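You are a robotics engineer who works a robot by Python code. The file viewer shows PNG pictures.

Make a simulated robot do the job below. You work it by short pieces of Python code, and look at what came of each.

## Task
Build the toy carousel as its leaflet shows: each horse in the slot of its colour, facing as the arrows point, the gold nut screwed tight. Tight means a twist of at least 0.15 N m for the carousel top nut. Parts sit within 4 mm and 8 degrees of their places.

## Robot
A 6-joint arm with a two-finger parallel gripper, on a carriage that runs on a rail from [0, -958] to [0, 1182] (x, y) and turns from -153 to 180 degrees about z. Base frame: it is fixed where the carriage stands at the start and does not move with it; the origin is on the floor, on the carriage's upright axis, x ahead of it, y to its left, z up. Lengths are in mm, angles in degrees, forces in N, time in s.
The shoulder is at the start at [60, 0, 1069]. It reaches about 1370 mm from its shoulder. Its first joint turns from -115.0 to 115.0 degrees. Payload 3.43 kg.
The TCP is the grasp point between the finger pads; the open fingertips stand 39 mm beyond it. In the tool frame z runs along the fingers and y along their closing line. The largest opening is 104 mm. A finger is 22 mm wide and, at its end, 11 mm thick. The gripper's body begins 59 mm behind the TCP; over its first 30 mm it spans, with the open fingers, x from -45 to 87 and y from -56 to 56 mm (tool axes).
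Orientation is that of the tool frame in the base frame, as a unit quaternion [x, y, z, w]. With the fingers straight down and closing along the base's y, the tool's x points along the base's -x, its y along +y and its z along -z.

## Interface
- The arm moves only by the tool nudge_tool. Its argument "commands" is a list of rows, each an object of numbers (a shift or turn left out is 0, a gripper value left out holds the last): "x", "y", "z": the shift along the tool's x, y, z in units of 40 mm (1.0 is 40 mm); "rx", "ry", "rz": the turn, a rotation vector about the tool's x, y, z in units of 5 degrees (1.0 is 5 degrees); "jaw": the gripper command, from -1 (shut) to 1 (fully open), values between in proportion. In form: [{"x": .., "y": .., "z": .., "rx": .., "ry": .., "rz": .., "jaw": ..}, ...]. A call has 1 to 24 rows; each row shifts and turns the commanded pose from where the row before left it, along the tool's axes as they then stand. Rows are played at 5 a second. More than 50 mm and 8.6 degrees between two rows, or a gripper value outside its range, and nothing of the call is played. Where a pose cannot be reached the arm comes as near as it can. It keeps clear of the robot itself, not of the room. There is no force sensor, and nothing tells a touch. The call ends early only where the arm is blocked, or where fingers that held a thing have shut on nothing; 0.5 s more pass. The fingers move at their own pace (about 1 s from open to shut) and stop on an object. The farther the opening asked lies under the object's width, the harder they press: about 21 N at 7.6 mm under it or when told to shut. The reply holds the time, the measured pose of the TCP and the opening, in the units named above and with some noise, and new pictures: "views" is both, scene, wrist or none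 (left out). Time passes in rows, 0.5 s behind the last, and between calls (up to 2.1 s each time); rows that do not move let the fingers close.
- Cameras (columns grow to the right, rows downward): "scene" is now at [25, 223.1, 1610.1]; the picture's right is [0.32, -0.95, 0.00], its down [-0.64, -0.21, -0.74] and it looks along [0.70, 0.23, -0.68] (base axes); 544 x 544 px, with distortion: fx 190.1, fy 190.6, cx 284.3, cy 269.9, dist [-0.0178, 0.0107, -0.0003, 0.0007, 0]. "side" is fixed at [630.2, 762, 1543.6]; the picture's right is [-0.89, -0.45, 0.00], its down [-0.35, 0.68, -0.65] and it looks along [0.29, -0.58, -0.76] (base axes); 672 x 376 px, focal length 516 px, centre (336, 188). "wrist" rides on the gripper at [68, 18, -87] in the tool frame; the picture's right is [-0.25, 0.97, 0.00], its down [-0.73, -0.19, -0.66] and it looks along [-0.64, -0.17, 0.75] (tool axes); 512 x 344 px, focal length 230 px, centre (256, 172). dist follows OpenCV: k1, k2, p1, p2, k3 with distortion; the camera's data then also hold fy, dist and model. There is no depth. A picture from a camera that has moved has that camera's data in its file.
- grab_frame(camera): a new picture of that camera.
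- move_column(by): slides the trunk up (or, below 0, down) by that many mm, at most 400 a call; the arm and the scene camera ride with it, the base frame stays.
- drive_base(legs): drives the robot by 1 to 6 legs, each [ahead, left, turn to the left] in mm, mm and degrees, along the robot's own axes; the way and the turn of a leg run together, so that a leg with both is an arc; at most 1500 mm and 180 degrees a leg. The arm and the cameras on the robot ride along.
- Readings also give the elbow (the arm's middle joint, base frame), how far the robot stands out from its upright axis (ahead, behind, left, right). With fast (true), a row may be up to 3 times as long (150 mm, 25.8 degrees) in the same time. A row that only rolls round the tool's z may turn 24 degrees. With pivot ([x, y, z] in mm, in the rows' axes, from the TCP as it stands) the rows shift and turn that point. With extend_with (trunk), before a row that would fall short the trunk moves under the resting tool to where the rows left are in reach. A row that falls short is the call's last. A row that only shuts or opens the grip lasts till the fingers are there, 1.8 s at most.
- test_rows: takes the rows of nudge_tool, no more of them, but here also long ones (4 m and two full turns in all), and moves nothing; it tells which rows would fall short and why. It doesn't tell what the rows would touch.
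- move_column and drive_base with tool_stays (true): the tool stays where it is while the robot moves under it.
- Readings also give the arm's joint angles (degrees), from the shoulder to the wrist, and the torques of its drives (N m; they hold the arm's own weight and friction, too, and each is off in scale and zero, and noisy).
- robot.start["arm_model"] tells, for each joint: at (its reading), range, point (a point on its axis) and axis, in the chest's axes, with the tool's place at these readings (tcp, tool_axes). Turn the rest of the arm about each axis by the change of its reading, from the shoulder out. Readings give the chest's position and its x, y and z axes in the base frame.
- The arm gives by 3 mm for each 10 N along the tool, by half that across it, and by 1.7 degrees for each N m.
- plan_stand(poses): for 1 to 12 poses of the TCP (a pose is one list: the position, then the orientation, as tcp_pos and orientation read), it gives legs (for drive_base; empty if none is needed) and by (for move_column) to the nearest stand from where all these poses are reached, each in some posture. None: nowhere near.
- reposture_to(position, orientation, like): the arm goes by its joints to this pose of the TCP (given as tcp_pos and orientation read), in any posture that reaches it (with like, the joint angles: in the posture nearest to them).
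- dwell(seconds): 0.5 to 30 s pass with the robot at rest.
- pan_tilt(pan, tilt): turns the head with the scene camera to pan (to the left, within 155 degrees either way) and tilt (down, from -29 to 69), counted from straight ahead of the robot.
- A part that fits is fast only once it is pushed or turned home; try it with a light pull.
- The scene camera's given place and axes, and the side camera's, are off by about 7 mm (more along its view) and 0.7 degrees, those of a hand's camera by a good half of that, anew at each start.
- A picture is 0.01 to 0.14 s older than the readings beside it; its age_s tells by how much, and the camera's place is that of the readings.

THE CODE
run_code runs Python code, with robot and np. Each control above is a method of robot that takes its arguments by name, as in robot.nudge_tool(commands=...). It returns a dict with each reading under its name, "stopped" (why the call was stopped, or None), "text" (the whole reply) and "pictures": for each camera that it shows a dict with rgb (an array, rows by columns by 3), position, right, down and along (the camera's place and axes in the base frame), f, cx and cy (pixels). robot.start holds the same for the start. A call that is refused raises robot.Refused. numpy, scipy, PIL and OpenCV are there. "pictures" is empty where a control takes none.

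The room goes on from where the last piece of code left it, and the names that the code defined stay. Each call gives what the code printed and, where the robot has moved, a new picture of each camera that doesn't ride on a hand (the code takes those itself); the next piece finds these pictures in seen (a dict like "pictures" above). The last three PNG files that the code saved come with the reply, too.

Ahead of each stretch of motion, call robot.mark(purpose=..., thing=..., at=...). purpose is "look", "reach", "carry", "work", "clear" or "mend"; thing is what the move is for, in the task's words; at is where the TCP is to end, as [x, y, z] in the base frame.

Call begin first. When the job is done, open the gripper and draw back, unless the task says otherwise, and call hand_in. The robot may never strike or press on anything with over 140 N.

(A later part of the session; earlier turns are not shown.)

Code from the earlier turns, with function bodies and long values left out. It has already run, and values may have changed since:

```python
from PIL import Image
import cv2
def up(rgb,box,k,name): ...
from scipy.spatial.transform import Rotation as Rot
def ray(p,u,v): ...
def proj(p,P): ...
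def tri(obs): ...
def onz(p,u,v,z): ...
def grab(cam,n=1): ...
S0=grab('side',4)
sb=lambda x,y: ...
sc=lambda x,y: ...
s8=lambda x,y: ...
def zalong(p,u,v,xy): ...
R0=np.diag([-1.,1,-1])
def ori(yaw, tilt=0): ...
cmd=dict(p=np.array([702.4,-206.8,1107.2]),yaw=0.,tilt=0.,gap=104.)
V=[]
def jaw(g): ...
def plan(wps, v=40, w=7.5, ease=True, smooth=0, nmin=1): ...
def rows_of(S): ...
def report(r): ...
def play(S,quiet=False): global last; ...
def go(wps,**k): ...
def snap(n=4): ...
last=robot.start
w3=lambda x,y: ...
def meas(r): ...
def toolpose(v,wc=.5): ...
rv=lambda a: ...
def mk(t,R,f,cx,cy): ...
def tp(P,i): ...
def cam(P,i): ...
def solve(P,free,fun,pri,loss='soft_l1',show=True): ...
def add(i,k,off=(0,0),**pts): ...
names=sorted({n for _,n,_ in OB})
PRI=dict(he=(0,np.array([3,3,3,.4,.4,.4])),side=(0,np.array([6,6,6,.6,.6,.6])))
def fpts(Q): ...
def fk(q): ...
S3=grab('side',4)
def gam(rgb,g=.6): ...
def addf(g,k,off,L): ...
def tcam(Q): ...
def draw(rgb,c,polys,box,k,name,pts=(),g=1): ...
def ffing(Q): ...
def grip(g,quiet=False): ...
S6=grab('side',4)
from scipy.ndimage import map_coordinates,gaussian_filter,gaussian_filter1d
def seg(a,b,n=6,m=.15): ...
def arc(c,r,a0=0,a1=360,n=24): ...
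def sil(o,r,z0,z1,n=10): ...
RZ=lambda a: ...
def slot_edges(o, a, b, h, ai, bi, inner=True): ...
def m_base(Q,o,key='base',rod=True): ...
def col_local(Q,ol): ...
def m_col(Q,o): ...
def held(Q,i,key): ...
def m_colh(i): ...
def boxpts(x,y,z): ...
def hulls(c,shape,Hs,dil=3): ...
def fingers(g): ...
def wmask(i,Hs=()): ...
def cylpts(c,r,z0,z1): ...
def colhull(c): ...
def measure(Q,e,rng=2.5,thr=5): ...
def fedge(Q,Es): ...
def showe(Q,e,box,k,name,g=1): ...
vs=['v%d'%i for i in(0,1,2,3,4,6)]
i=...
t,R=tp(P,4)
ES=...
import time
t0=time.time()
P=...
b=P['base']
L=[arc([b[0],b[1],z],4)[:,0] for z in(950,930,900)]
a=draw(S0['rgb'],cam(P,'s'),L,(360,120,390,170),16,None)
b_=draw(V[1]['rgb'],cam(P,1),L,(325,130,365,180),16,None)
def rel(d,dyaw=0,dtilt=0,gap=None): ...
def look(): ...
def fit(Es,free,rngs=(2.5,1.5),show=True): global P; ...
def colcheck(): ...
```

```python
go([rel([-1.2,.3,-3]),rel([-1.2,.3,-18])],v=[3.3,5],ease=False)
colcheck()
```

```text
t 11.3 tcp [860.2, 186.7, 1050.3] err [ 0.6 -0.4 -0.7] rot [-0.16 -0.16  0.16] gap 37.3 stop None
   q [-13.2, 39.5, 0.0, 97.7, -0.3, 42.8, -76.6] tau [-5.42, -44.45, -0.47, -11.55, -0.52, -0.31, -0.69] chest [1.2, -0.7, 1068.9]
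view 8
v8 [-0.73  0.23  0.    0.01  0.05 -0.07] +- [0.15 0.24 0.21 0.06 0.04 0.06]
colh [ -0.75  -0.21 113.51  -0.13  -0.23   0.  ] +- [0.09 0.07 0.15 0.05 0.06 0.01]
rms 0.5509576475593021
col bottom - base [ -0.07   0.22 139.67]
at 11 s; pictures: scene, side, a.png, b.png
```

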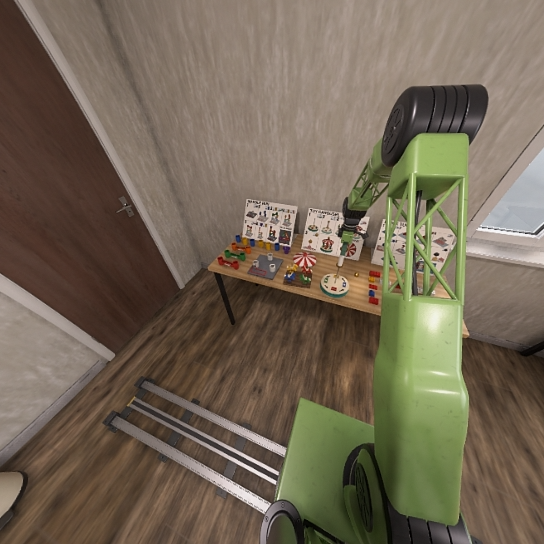

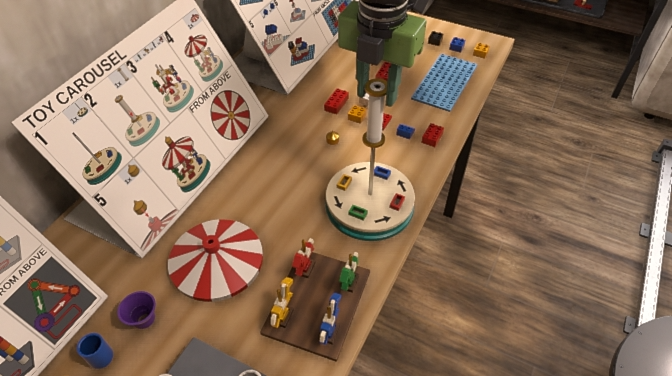

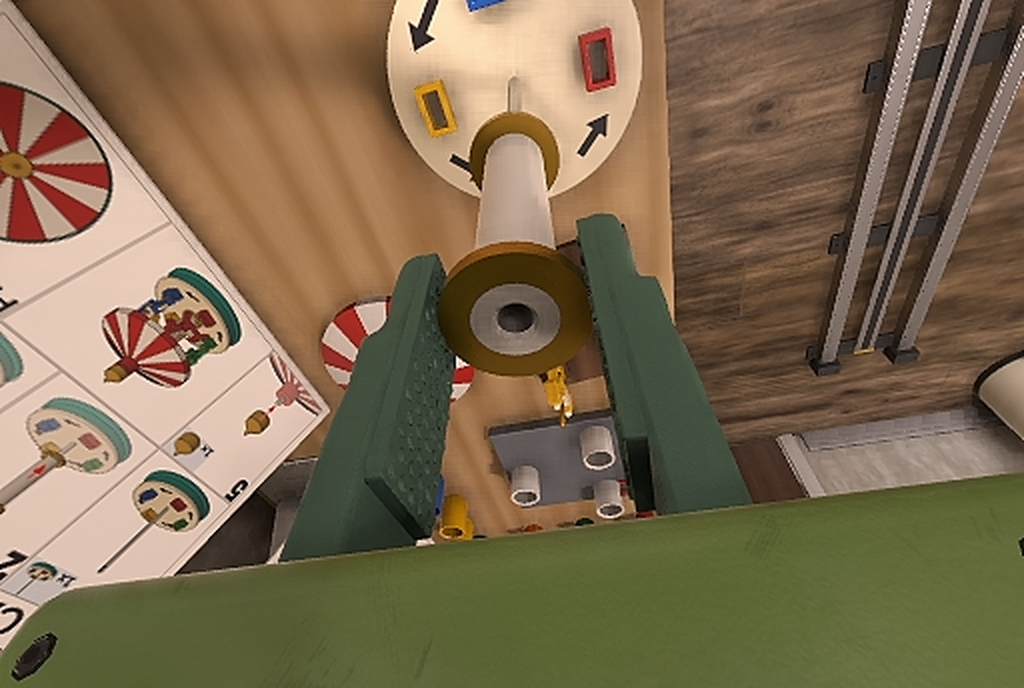

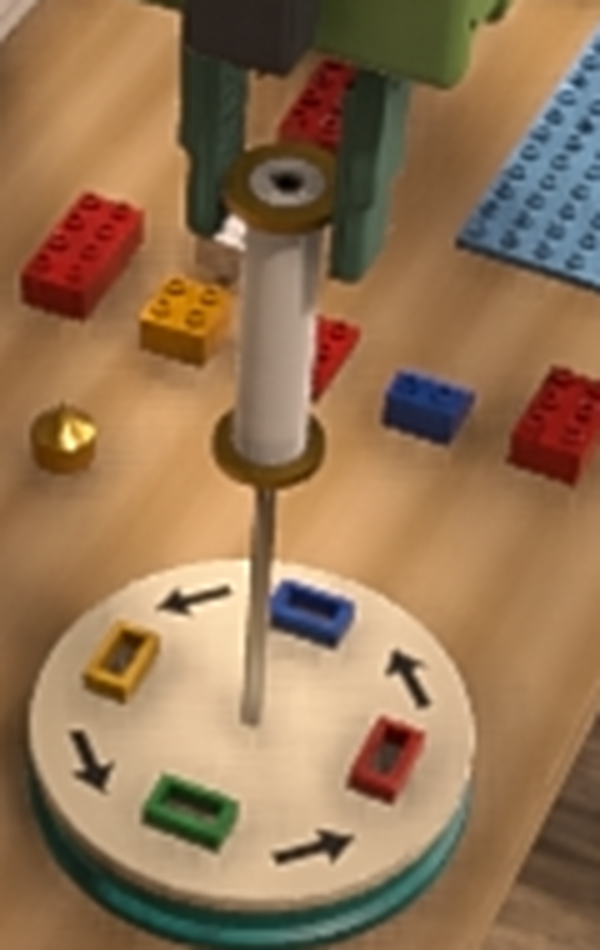

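```python
go([rel([0,0,-128]),rel([0,0,-142.5])],v=[20,6])
colcheck()
```

```text
t 13.4 tcp [860.5, 187.4, 910.7] err [0.9 0.3 2.2] rot [-0.16  0.    0.16] gap 37.3 stop None
   q [-13.2, 48.1, 0.0, 100.8, -0.3, 31.1, -76.6] tau [-5.86, -43.92, -1.27, -7.08, -0.53, -0.13, -0.53] chest [1.0, -0.8, 1069.0]
view 9
v9 [-0.72 -0.12 -0.2  -0.02  0.01 -0.1 ] +- [0.12 0.13 0.12 0.07 0.06 0.04]
colh [ -0.69  -0.19 113.53  -0.11  -0.19   0.  ] +- [0.08 0.07 0.13 0.05 0.06 0.01]
rms 0.5903153861435785
col bottom - base [ 0.12  0.17 -0.16]
at 13 s; pictures: scene, side, a.png, b.png
```

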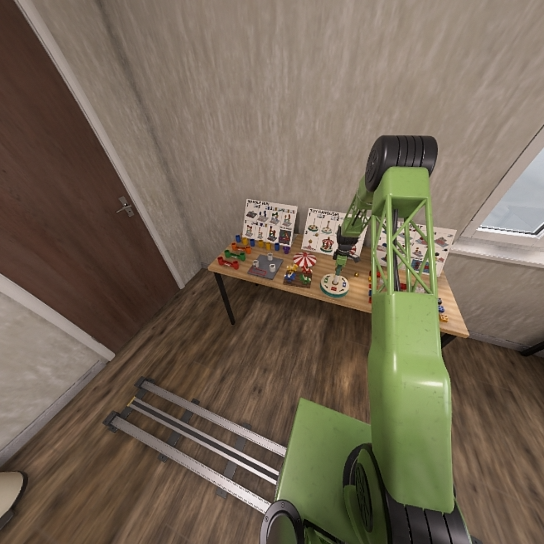

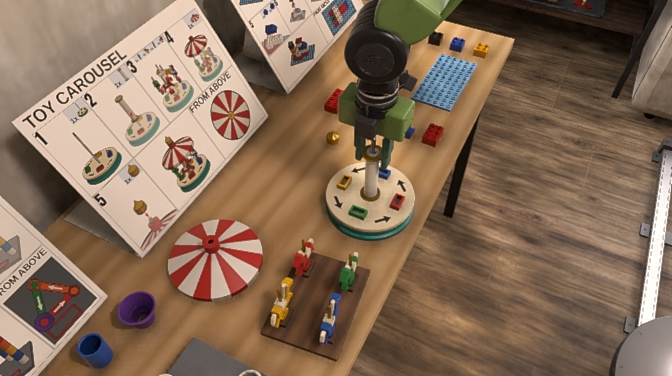

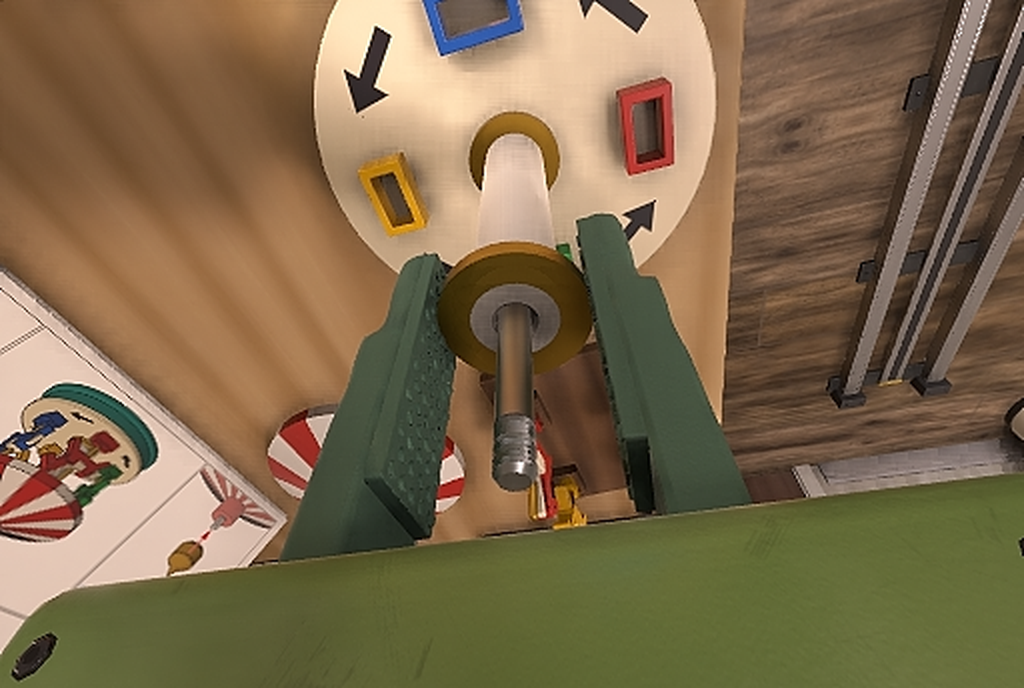

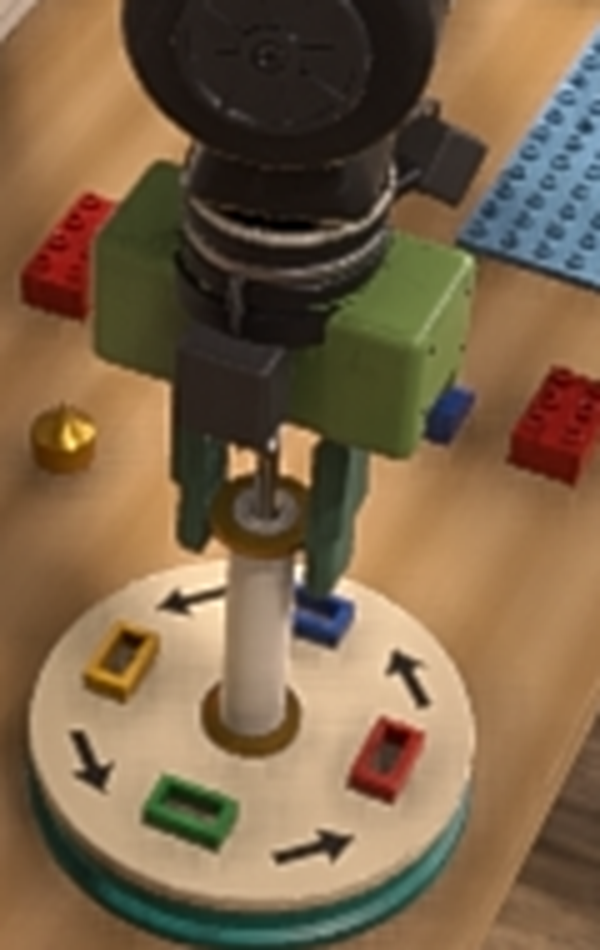

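```python
def crop(rgb,box,k,g=.75): return np.array(Image.fromarray(gam(rgb,g)).crop(box).resize(((box[2]-box[0])*k,(box[3]-box[1])*k),Image.BICUBIC))
Image.fromarray(crop(V[1]['rgb'],(385,95,500,175),12)).save('a.png')
Image.fromarray(np.hstack([crop(V[3]['rgb'],(385,135,455,235),10),crop(V[5]['rgb'],(420,160,495,260),10)])).save('b.png')
Image.fromarray(np.hstack([crop(V[2]['rgb'],(25,195,125,285),8)[::-1,::-1],crop(V[6]['rgb'],(50,110,150,200),8)[::-1,::-1]])).save('c.png')
cs=cam(P,'s');h8=lambda x,y:(250+x/8,225+y/8)
print('green pole',tri([(cs,*h8(803,238)),(cam(P,3),1326/3,633/3)]))
print('blue pole',tri([(cs,*h8(629,662)),(cam(P,1),1455/3,481/3)]))
print('green tail',tri([(cs,*h8(847,228)),(cam(P,3),1271/3,505/3),(cam(P,5),1406/3,642/3)]))
print('rack',tri([(cs,*h8(962,358)),(cam(P,3),1281/3,429/3),(cam(P,5),1412/3,534/3)]))
```

```text
green pole (array([816.76, 361.7 , 857.63]), [0.4, 0.4])
blue pole (array([804.88, 457.52, 856.69]), [0.7, 0.7])
green tail (array([822.12, 328.85, 812.92]), [0.3, 1.1, 0.8])
rack (array([797.21, 323.11, 771.74]), [0.3, 0.1, 0.2])
at 13 s; pictures: a.png, b.png, c.png
```

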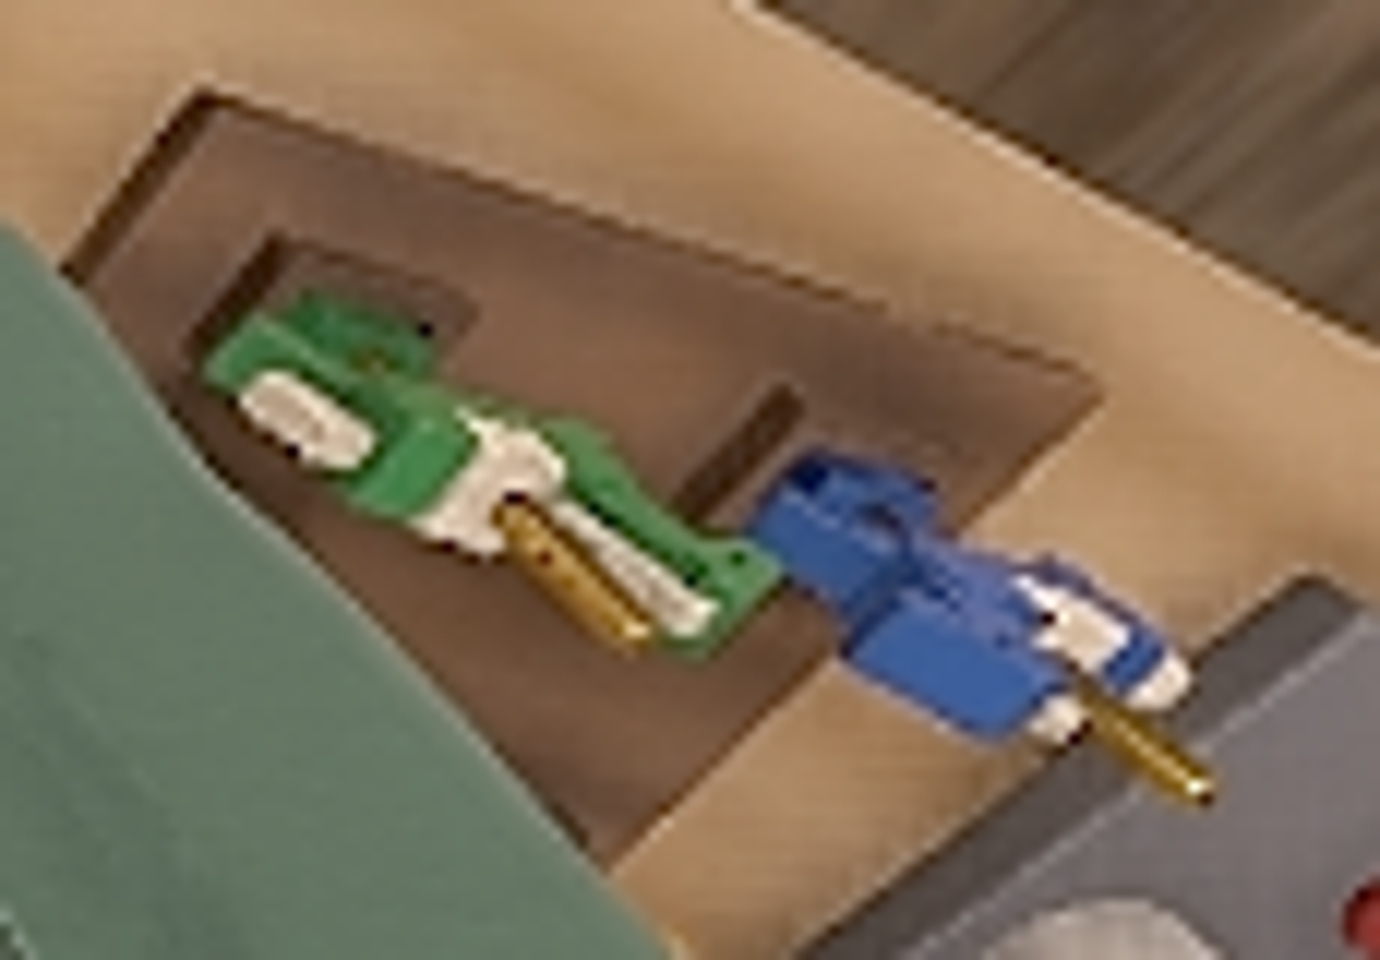

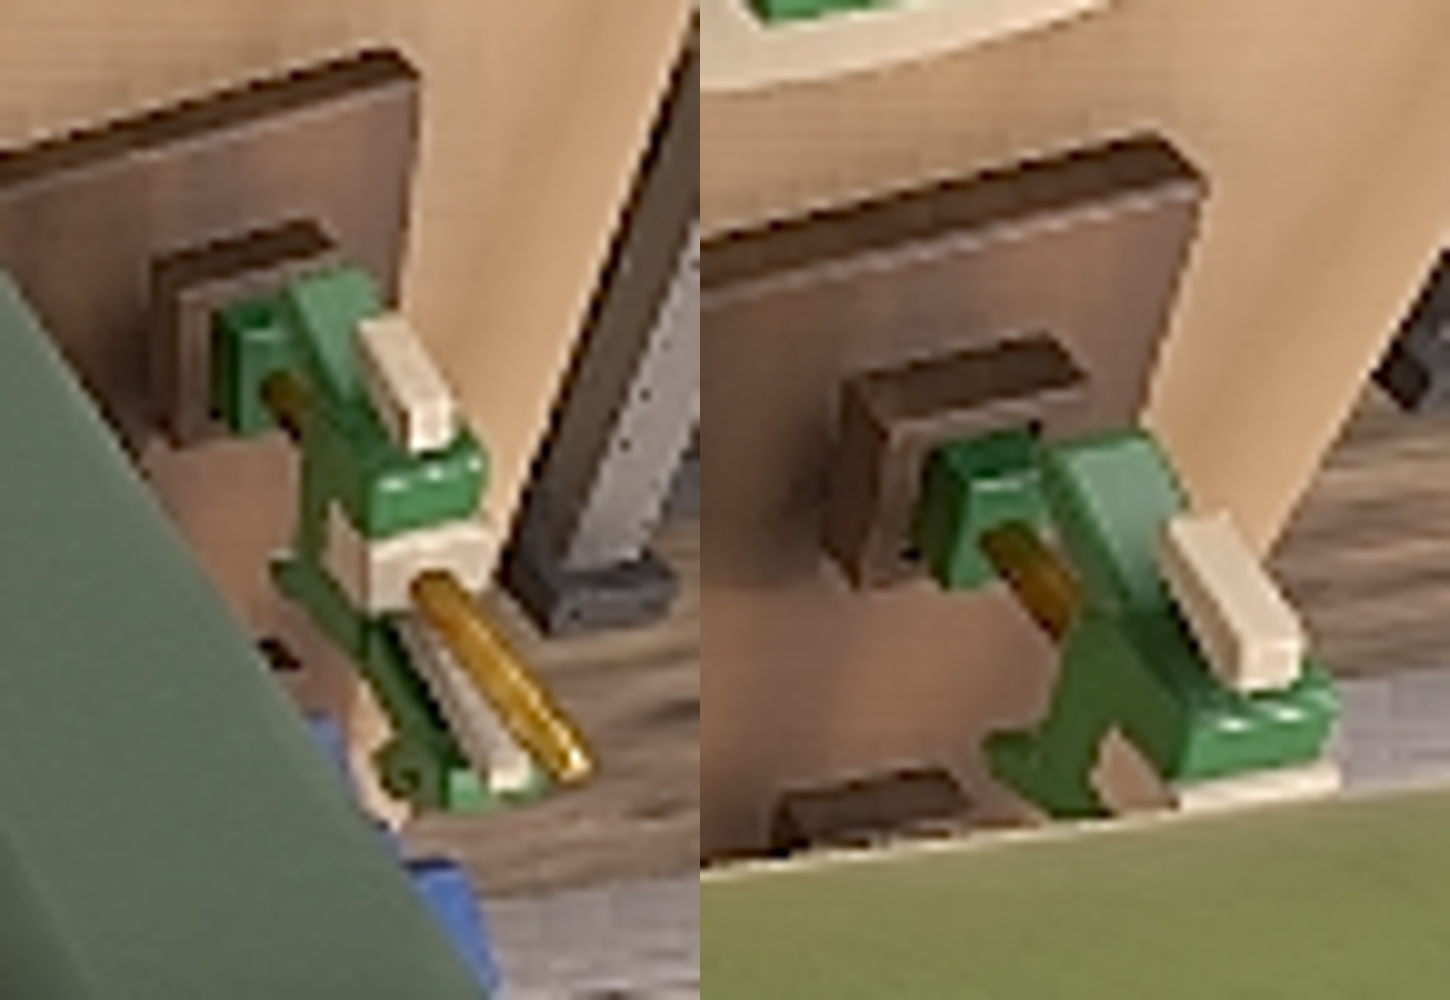

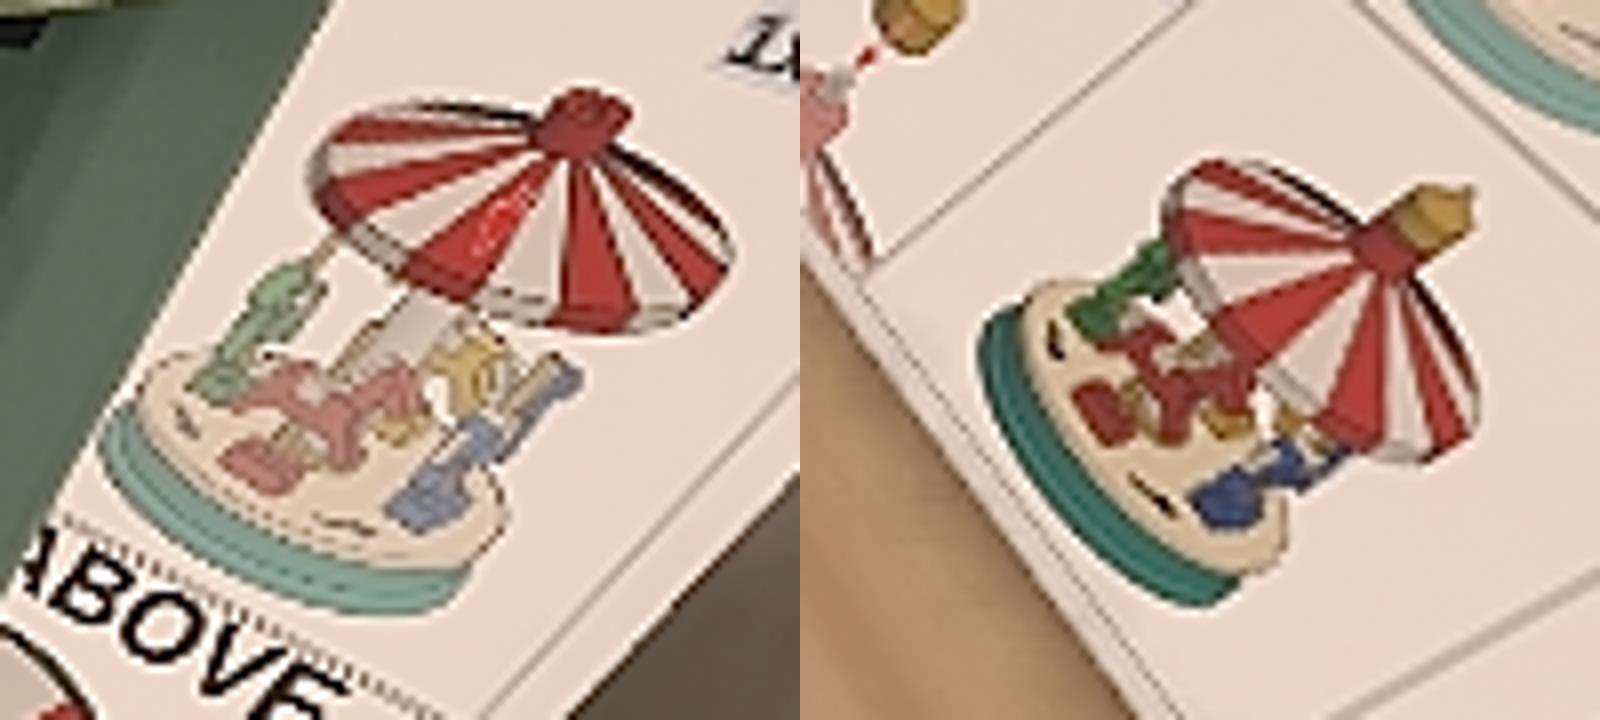

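```python
def rect(rgb,c,O,ax,ay,xr,yr,k=8,grid=10,g=.7):
    X,Y=np.meshgrid(np.arange(xr[0]*k,xr[1]*k)/k,np.arange(yr[1]*k,yr[0]*k,-1)/k)
    u=proj(c,(np.array(O)+X[...,None]*np.array(ax)+Y[...,None]*np.array(ay)).reshape(-1,3)).reshape(X.shape+(2,))-.5
    im=cv2.remap(gam(rgb,g),u[...,0].astype(np.float32),u[...,1].astype(np.float32),cv2.INTER_CUBIC)
    for x in range(-200,200,grid):
        for y in range(-200,200,grid):
            cv2.circle(im,((x-xr[0])*k,(yr[1]-y)*k),3 if x==0 and y%50==0 else 1,(0,255,255),-1)
    return im
pr=onz(cs,*h8(425,122),857.3);py=onz(cs,*h8(229,525),857.3);print(pr,py)
print([onz(cs,*h8(*q),771.7) for q in[(962,358),(696,1075),(84,860)]])
Rr=RZ(7.0);G=np.array([816.8,361.7,771.7])
a=rect(V[3]['rgb'],cam(P,3),G+Rr@[7,0,0],Rr[:,1],[0,0,1],(-45,45),(-5,95),8)
b=rect(V[5]['rgb'],cam(P,4),G+Rr@[7,0,0],Rr[:,1],[0,0,1],(-45,45),(-5,95),8)
Image.fromarray(np.hstack([a,b])).save('a.png')
a=rect(V[3]['rgb'],cam(P,3),G+[0,0,54],Rr[:,0],Rr[:,1],(-30,30),(-45,45),8)
b=rect(V[1]['rgb'],cam(P,1),G+[0,0,54],Rr[:,0],Rr[:,1],(-30,30),(-45,45),8)
c=rect(S0['rgb'],cs,[804.9,457.5,771.7+54],Rr[:,0],Rr[:,1],(-30,30),(-45,45),8)
Image.fromarray(np.hstack([a,b,c])).save('b.png')
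def boxlines(x,y,z):
    B=boxpts(x,y,z);return [B[[a,b]] for a in range(8) for b in range(a) if (a^b) in(1,2,4)]
t,R=tp(P,3)
L=boxlines([-28,28],[-56,56],[-59,-112])+boxlines([-45,-28],[-17,17],[-80,-125])+boxlines([55,87],[2,36],[-80,-112])
draw(S3['rgb'],cs,[l@R.T+t for l in L],(260,0,370,130),9,'c.png',g=.7)
```

```text
[896.75 370.97 857.3 ] [884.66 466.42 857.3 ]
[array([796.99, 322.93, 771.7 ]), array([776.28, 489.65, 771.7 ]), array([903.78, 505.4 , 771.7 ])]
at 13 s; pictures: a.png, b.png, c.png
```

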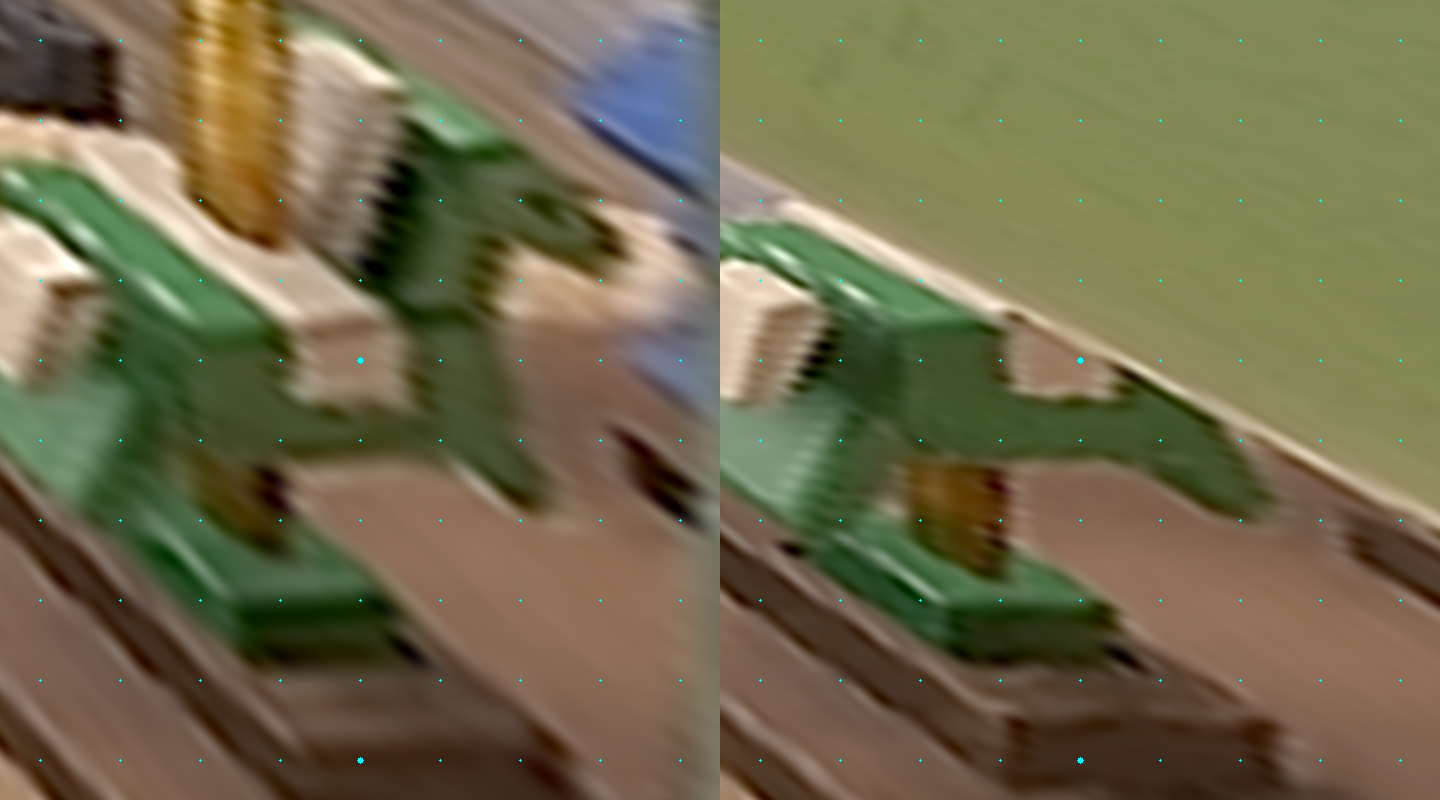

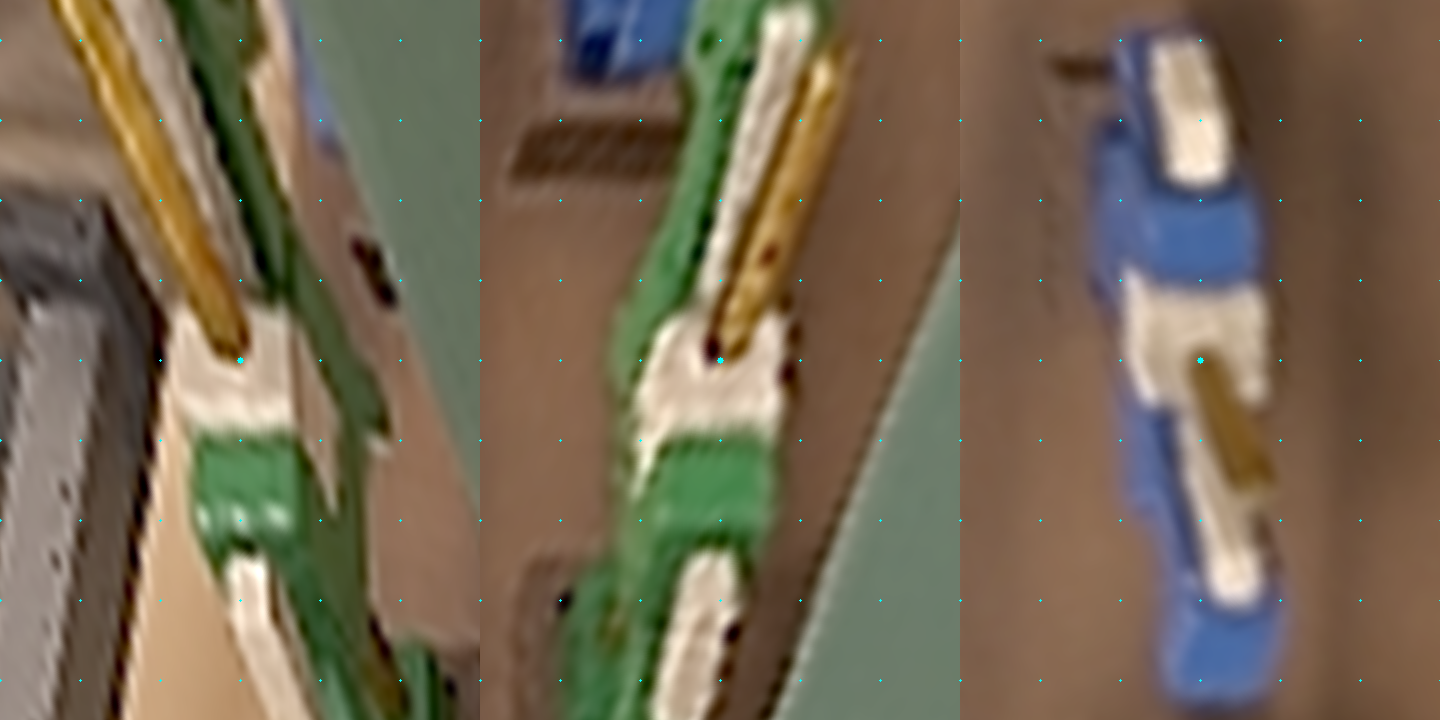

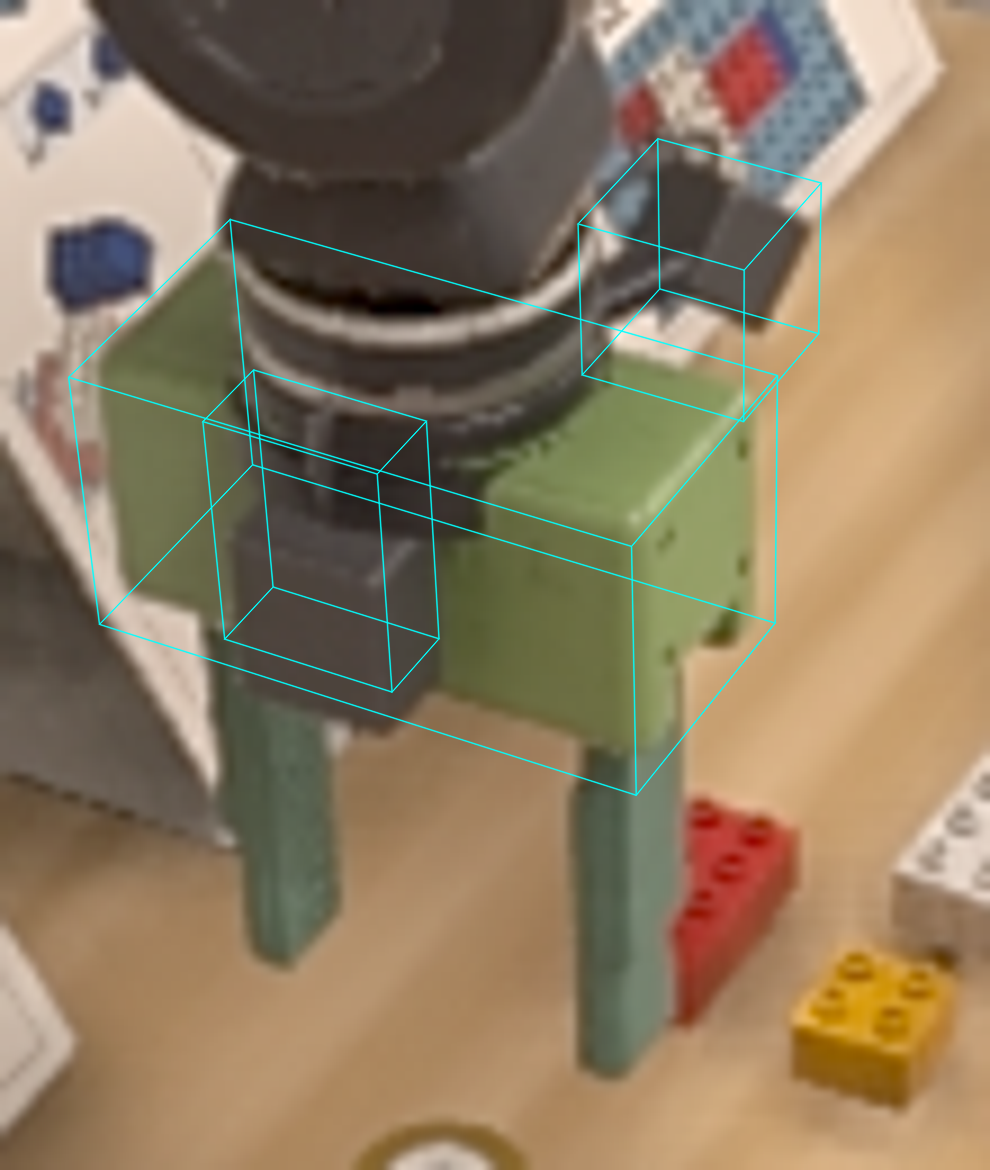

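```python
HP=dict(g=np.array([816.8,361.7,771.7,97.]),b=np.array([804.9,457.5,771.7,-83.]),r=np.array([896.7,371.0,771.7,97.]),y=np.array([884.7,466.4,771.7,-83.]))
def gtcp(foot,yaw,tilt=-30): return np.array(foot[:3])+[0,0,48]-13*ori(yaw,tilt)[:,2]
robot.mark(purpose='clear',thing='carousel column',at=[860,230,960])
go([rel([0,0,2],gap=52)])
T=gtcp(HP['y'],97);print(T)
robot.mark(purpose='reach',thing='yellow horse',at=T.tolist())
go([((860,200,950),90,0,52),((862,270,975),91,-4,48),((872,380,960),94,-20,40)],smooth=.6)
i=look();up(V[i]['rgb'],(0,0,512,344),3,'a.png')
go([(T+[0,0,65],97,-30,36)])
i=look();up(V[i]['rgb'],(0,0,512,344),3,'b.png')
```

```text
t 14.2 tcp [860.5, 187.4, 910.7] err [0.9 0.3 0.2] rot [-0.16  0.    0.16] gap 52.4 stop None
   q [-13.2, 48.1, 0.0, 100.8, -0.3, 31.2, -76.6] tau [-5.74, -47.47, -2.56, -8.55, -0.75, -0.42, -0.56] chest [1.2, -0.7, 1068.8]
[883.91 472.85 830.96]
time_s: 15.7
tcp_pos: [863.1, 286.8, 971.7]
orientation: [0.716, -0.696, 0.04, 0.038]
finger_gap: 43.9
joint angles: [-21.2, 46.4, 0.0, 94.2, -9.2, 41.8, -63.4]
joint torques: [-4.22, -49.75, -1.51, -10.19, -0.68, -0.23, -0.65]
elbow: [557.7, 191.8, 1512.2]
out of reach, approached as far as the arm can: row 5 (row 5: the arm would meet the robot's body; short by 39.0 mm and 5.0 degrees)
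joints allow a turn about the tool's z of: [230.0, -100.0]
trunk travel left (down, up): [-684.0, 306.0]
robot x, y, heading: [0.8, -4.2, 0.2]
stands out: [936.0, 293.0, 1412.0, 1188.0]
chest position: [1.2, -0.6, 1068.9]
chest axes: [[1.0, 0.0001, -0.0001], [-0.0001, 1.0, -0.0001], [0.0001, 0.0001, 1.0]]
head pan, tilt: [18.5, 42.5]
t 15.7 tcp [863.1, 286.8, 971.7] err [ -8.9 -93.2  11.7] rot [13.66  0.6  -2.35] gap 43.9 stop None
   q [-21.2, 46.4, 0.0, 94.2, -9.2, 41.8, -63.4] tau [-4.22, -49.75, -1.51, -10.19, -0.68, -0.23, -0.65] chest [1.2, -0.6, 1068.9]
Traceback (most recent call last):
  File "code20", line 8, in <module>
    go([((860,200,950),90,0,52),((862,270,975),91,-4,48),((872,380,960),94,-20,40)],smooth=.6)
    ~~^^^^^^^^^^^^^^^^^^^^^^^^^^^^^^^^^^^^^^^^^^^^^^^^^^^^^^^^^^^^^^^^^^^^^^^^^^^^^^^^^^^^^^^^
  File "code4", line 49, in go
    def go(wps,**k): return play(plan(wps,**k))
                            ~~~~^^^^^^^^^^^^^^^
  File "code4", line 46, in play
    print(r['text']);report(r);raise RuntimeError('stopped')
                               ^^^^^^^^^^^^^^^^^^^^^^^^^^^^^
RuntimeError: stopped
at 16 s; pictures: scene, side
```

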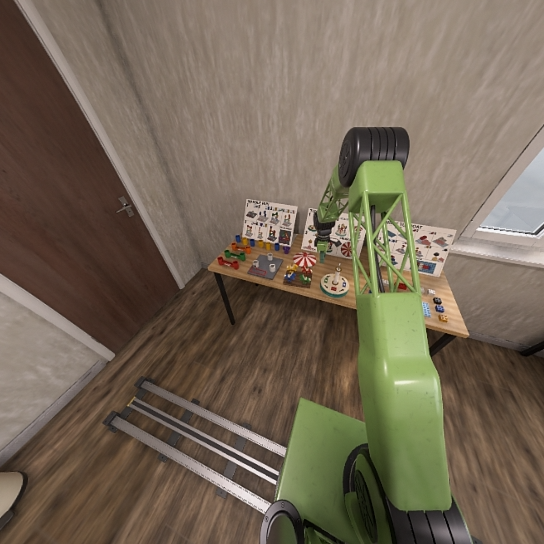

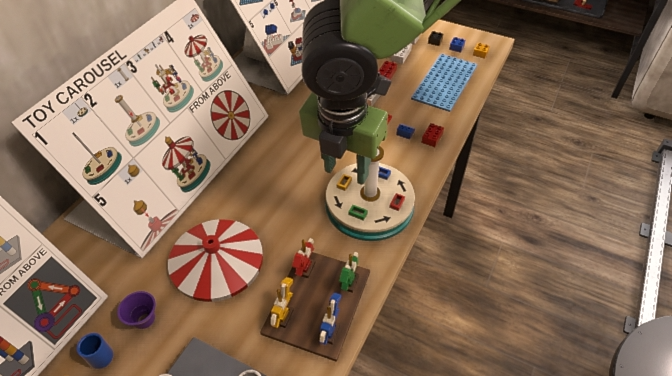

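```python
def resync(r):
    t,R=meas(r);yv=R[:,1];yaw=np.degrees(np.arctan2(-yv[0],yv[1]));yaw+=360*round((cmd['yaw']-yaw)/360)
    M=ori(yaw,0).T@R;tilt=-Rot.from_matrix(M).as_rotvec(degrees=True)[1]
    cmd.update(p=t,yaw=yaw,tilt=tilt);print(cmd)
resync(last)
B=P['base']
SL={k:np.r_[B[:3]+RZ(B[3]+a)@[54,0,0],B[3]+a+90] for k,a in dict(y=0,g=90,r=180,b=270).items()}
pose=lambda t,y,tl:[float(x) for x in np.r_[t,Rot.from_matrix(ori(y,tl)).as_quat()]]
poses=[pose(gtcp(HP[k],y),y,-30) for k,y in zip('yrgb',(97,97,-83,-83))]+[pose(gtcp(SL[k],y),y,-30) for k,y in zip('yrgb',(-90,-90,0,0))]+[pose([1050,421,830],0,0),pose([998,67,790],0,0),pose([860,187,1030],0,0),pose(gtcp(HP['y'],97)+[0,0,100],97,-30)]
print(robot.plan_stand(poses=poses)['text'])
i=look();up(V[i]['rgb'],(0,0,512,344),3,'a.png')
```

```text
{'p': array([863.1, 286.8, 971.7]), 'yaw': np.float64(91.62700219802375), 'tilt': np.float64(-6.324728860396133), 'gap': np.float64(40.0)}
legs: [[0.0, 74.8, 0.0], [0.0, 0.0, 15.0]]
by: 0.0
view 10
at 16 s; pictures: scene, side, a.png
```

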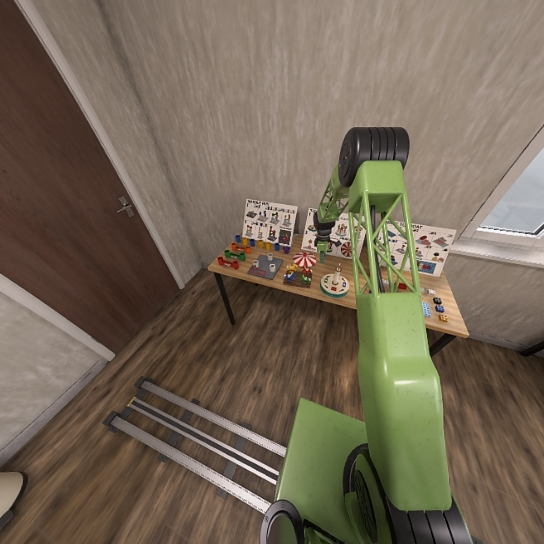

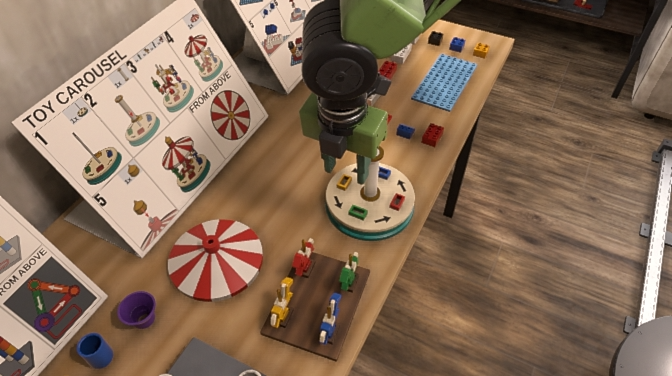

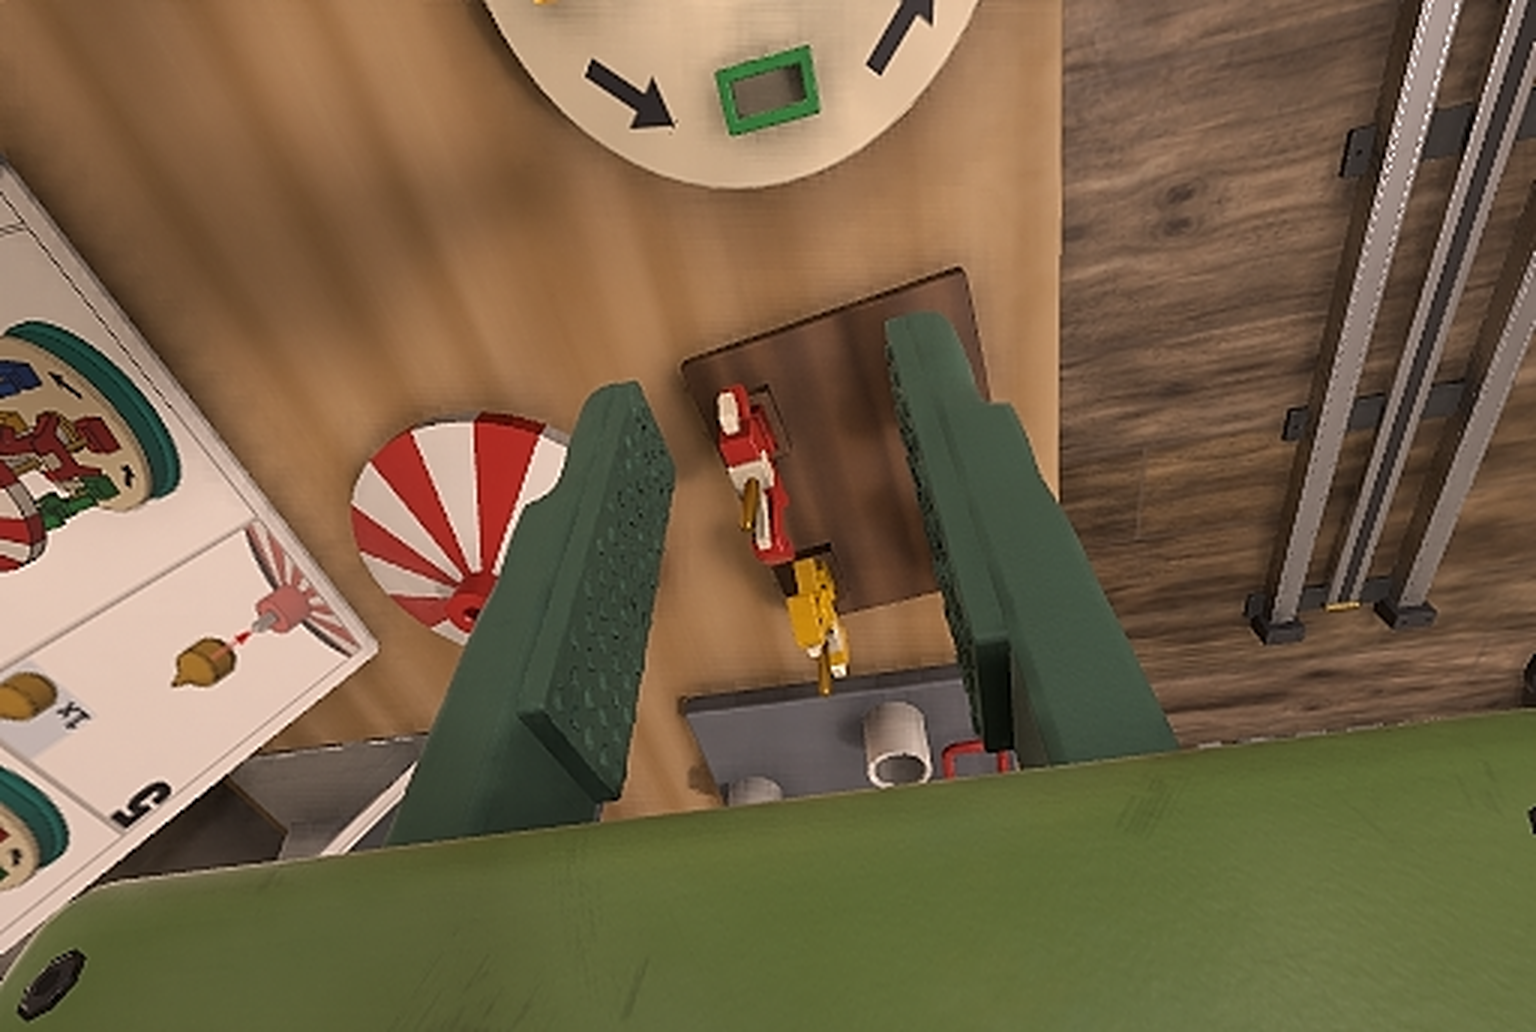

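```python
robot.mark(purpose='reach',thing='yellow horse',at=T.tolist())
last=robot.drive_base(legs=[[0,350,0]],tool_stays=True);print(last['text'])
resync(last)
i=look();up(V[i]['rgb'],(0,0,512,344),2,'a.png')
def test(wps,**k):
    S=plan(wps,v=100,w=20,ease=False);print(len(S),robot.test_rows(commands=rows_of(S))['text'])
Ty=gtcp(SL['y'],-90)
test([(T+[0,0,65],97,-30,36),(T,97,-30,36),(T+[0,0,100],97,-30,36),(Ty+[0,0,130],-90,-30,36),(Ty,-90,-30,36)])
```

```text
time_s: 23.4
tcp_pos: [864.0, 287.7, 972.1]
orientation: [0.716, -0.696, 0.04, 0.038]
finger_gap: 43.9
joint angles: [2.8, 43.2, 0.0, 102.7, -11.4, 33.9, -84.9]
joint torques: [-5.8, -45.47, -0.45, -10.43, -0.39, -0.36, -0.78]
elbow: [566.5, 327.0, 1540.5]
trunk travel left (down, up): [-684.0, 306.0]
robot x, y, heading: [0.8, 353.9, -0.0]
stands out: [925.0, 293.0, 1060.0, 1540.0]
chest position: [0.3, 350.7, 1068.5]
chest axes: [[1.0, -0.0007, 0.0], [0.0007, 1.0, 0.0001], [0.0, -0.0001, 1.0]]
head pan, tilt: [18.5, 42.5]
{'p': array([864. , 287.7, 972.1]), 'yaw': np.float64(91.62700219802375), 'tilt': np.float64(-6.324728860396133), 'gap': np.float64(40.0)}
view 11
16 every row is in reach
at 23 s; pictures: scene, side, a.png
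```

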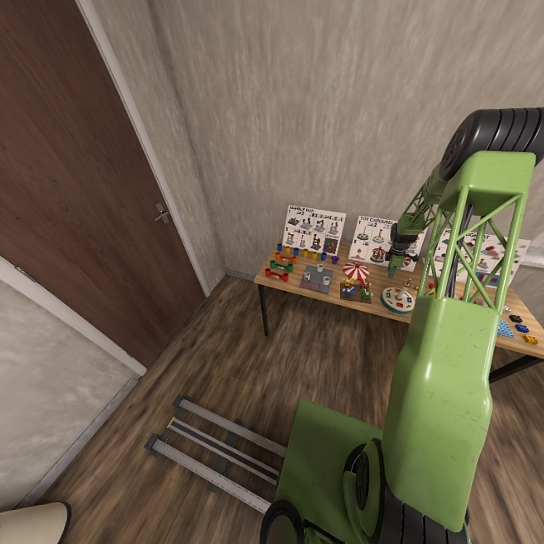

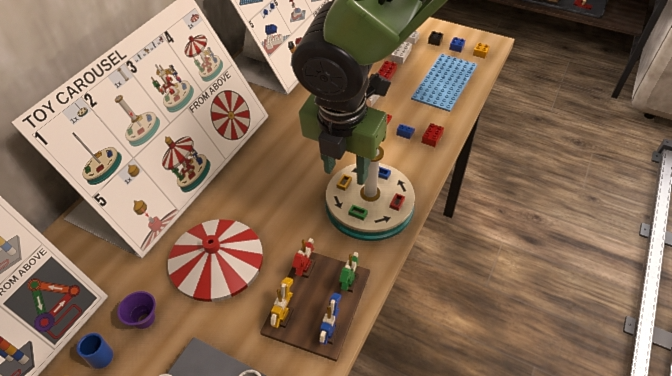

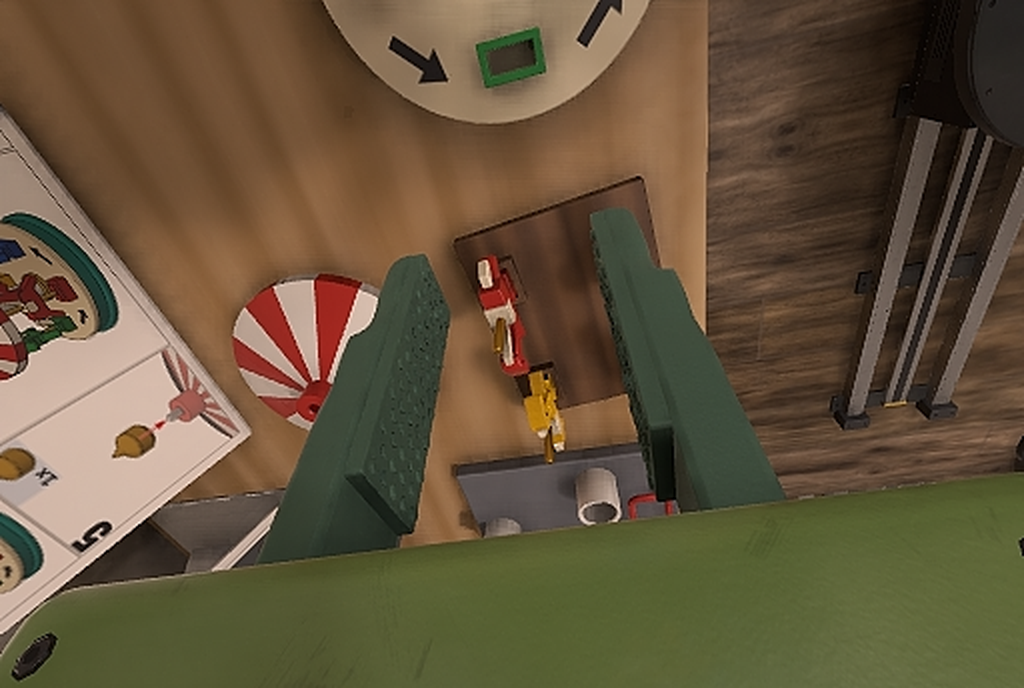

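```python
go([((880,430,950),96,-24,38),(T+[0,0,65],97,-30,36)],smooth=.6)
i=look();up(V[i]['rgb'],(0,0,512,344),3,'b.png')
```

```text
t 25.3 tcp [882.6, 472.9, 894.7] err [-1.31  0.05 -1.26] rot [-0.07  0.06  0.12] gap 36.6 stop None
   q [-15.7, 52.0, 0.0, 98.2, -45.0, 44.4, -44.6] tau [-5.86, -48.4, -1.92, -8.44, -0.74, 0.02, -0.61] chest [0.1, 350.6, 1068.5]
view 12
at 25 s; pictures: scene, side, b.png
```

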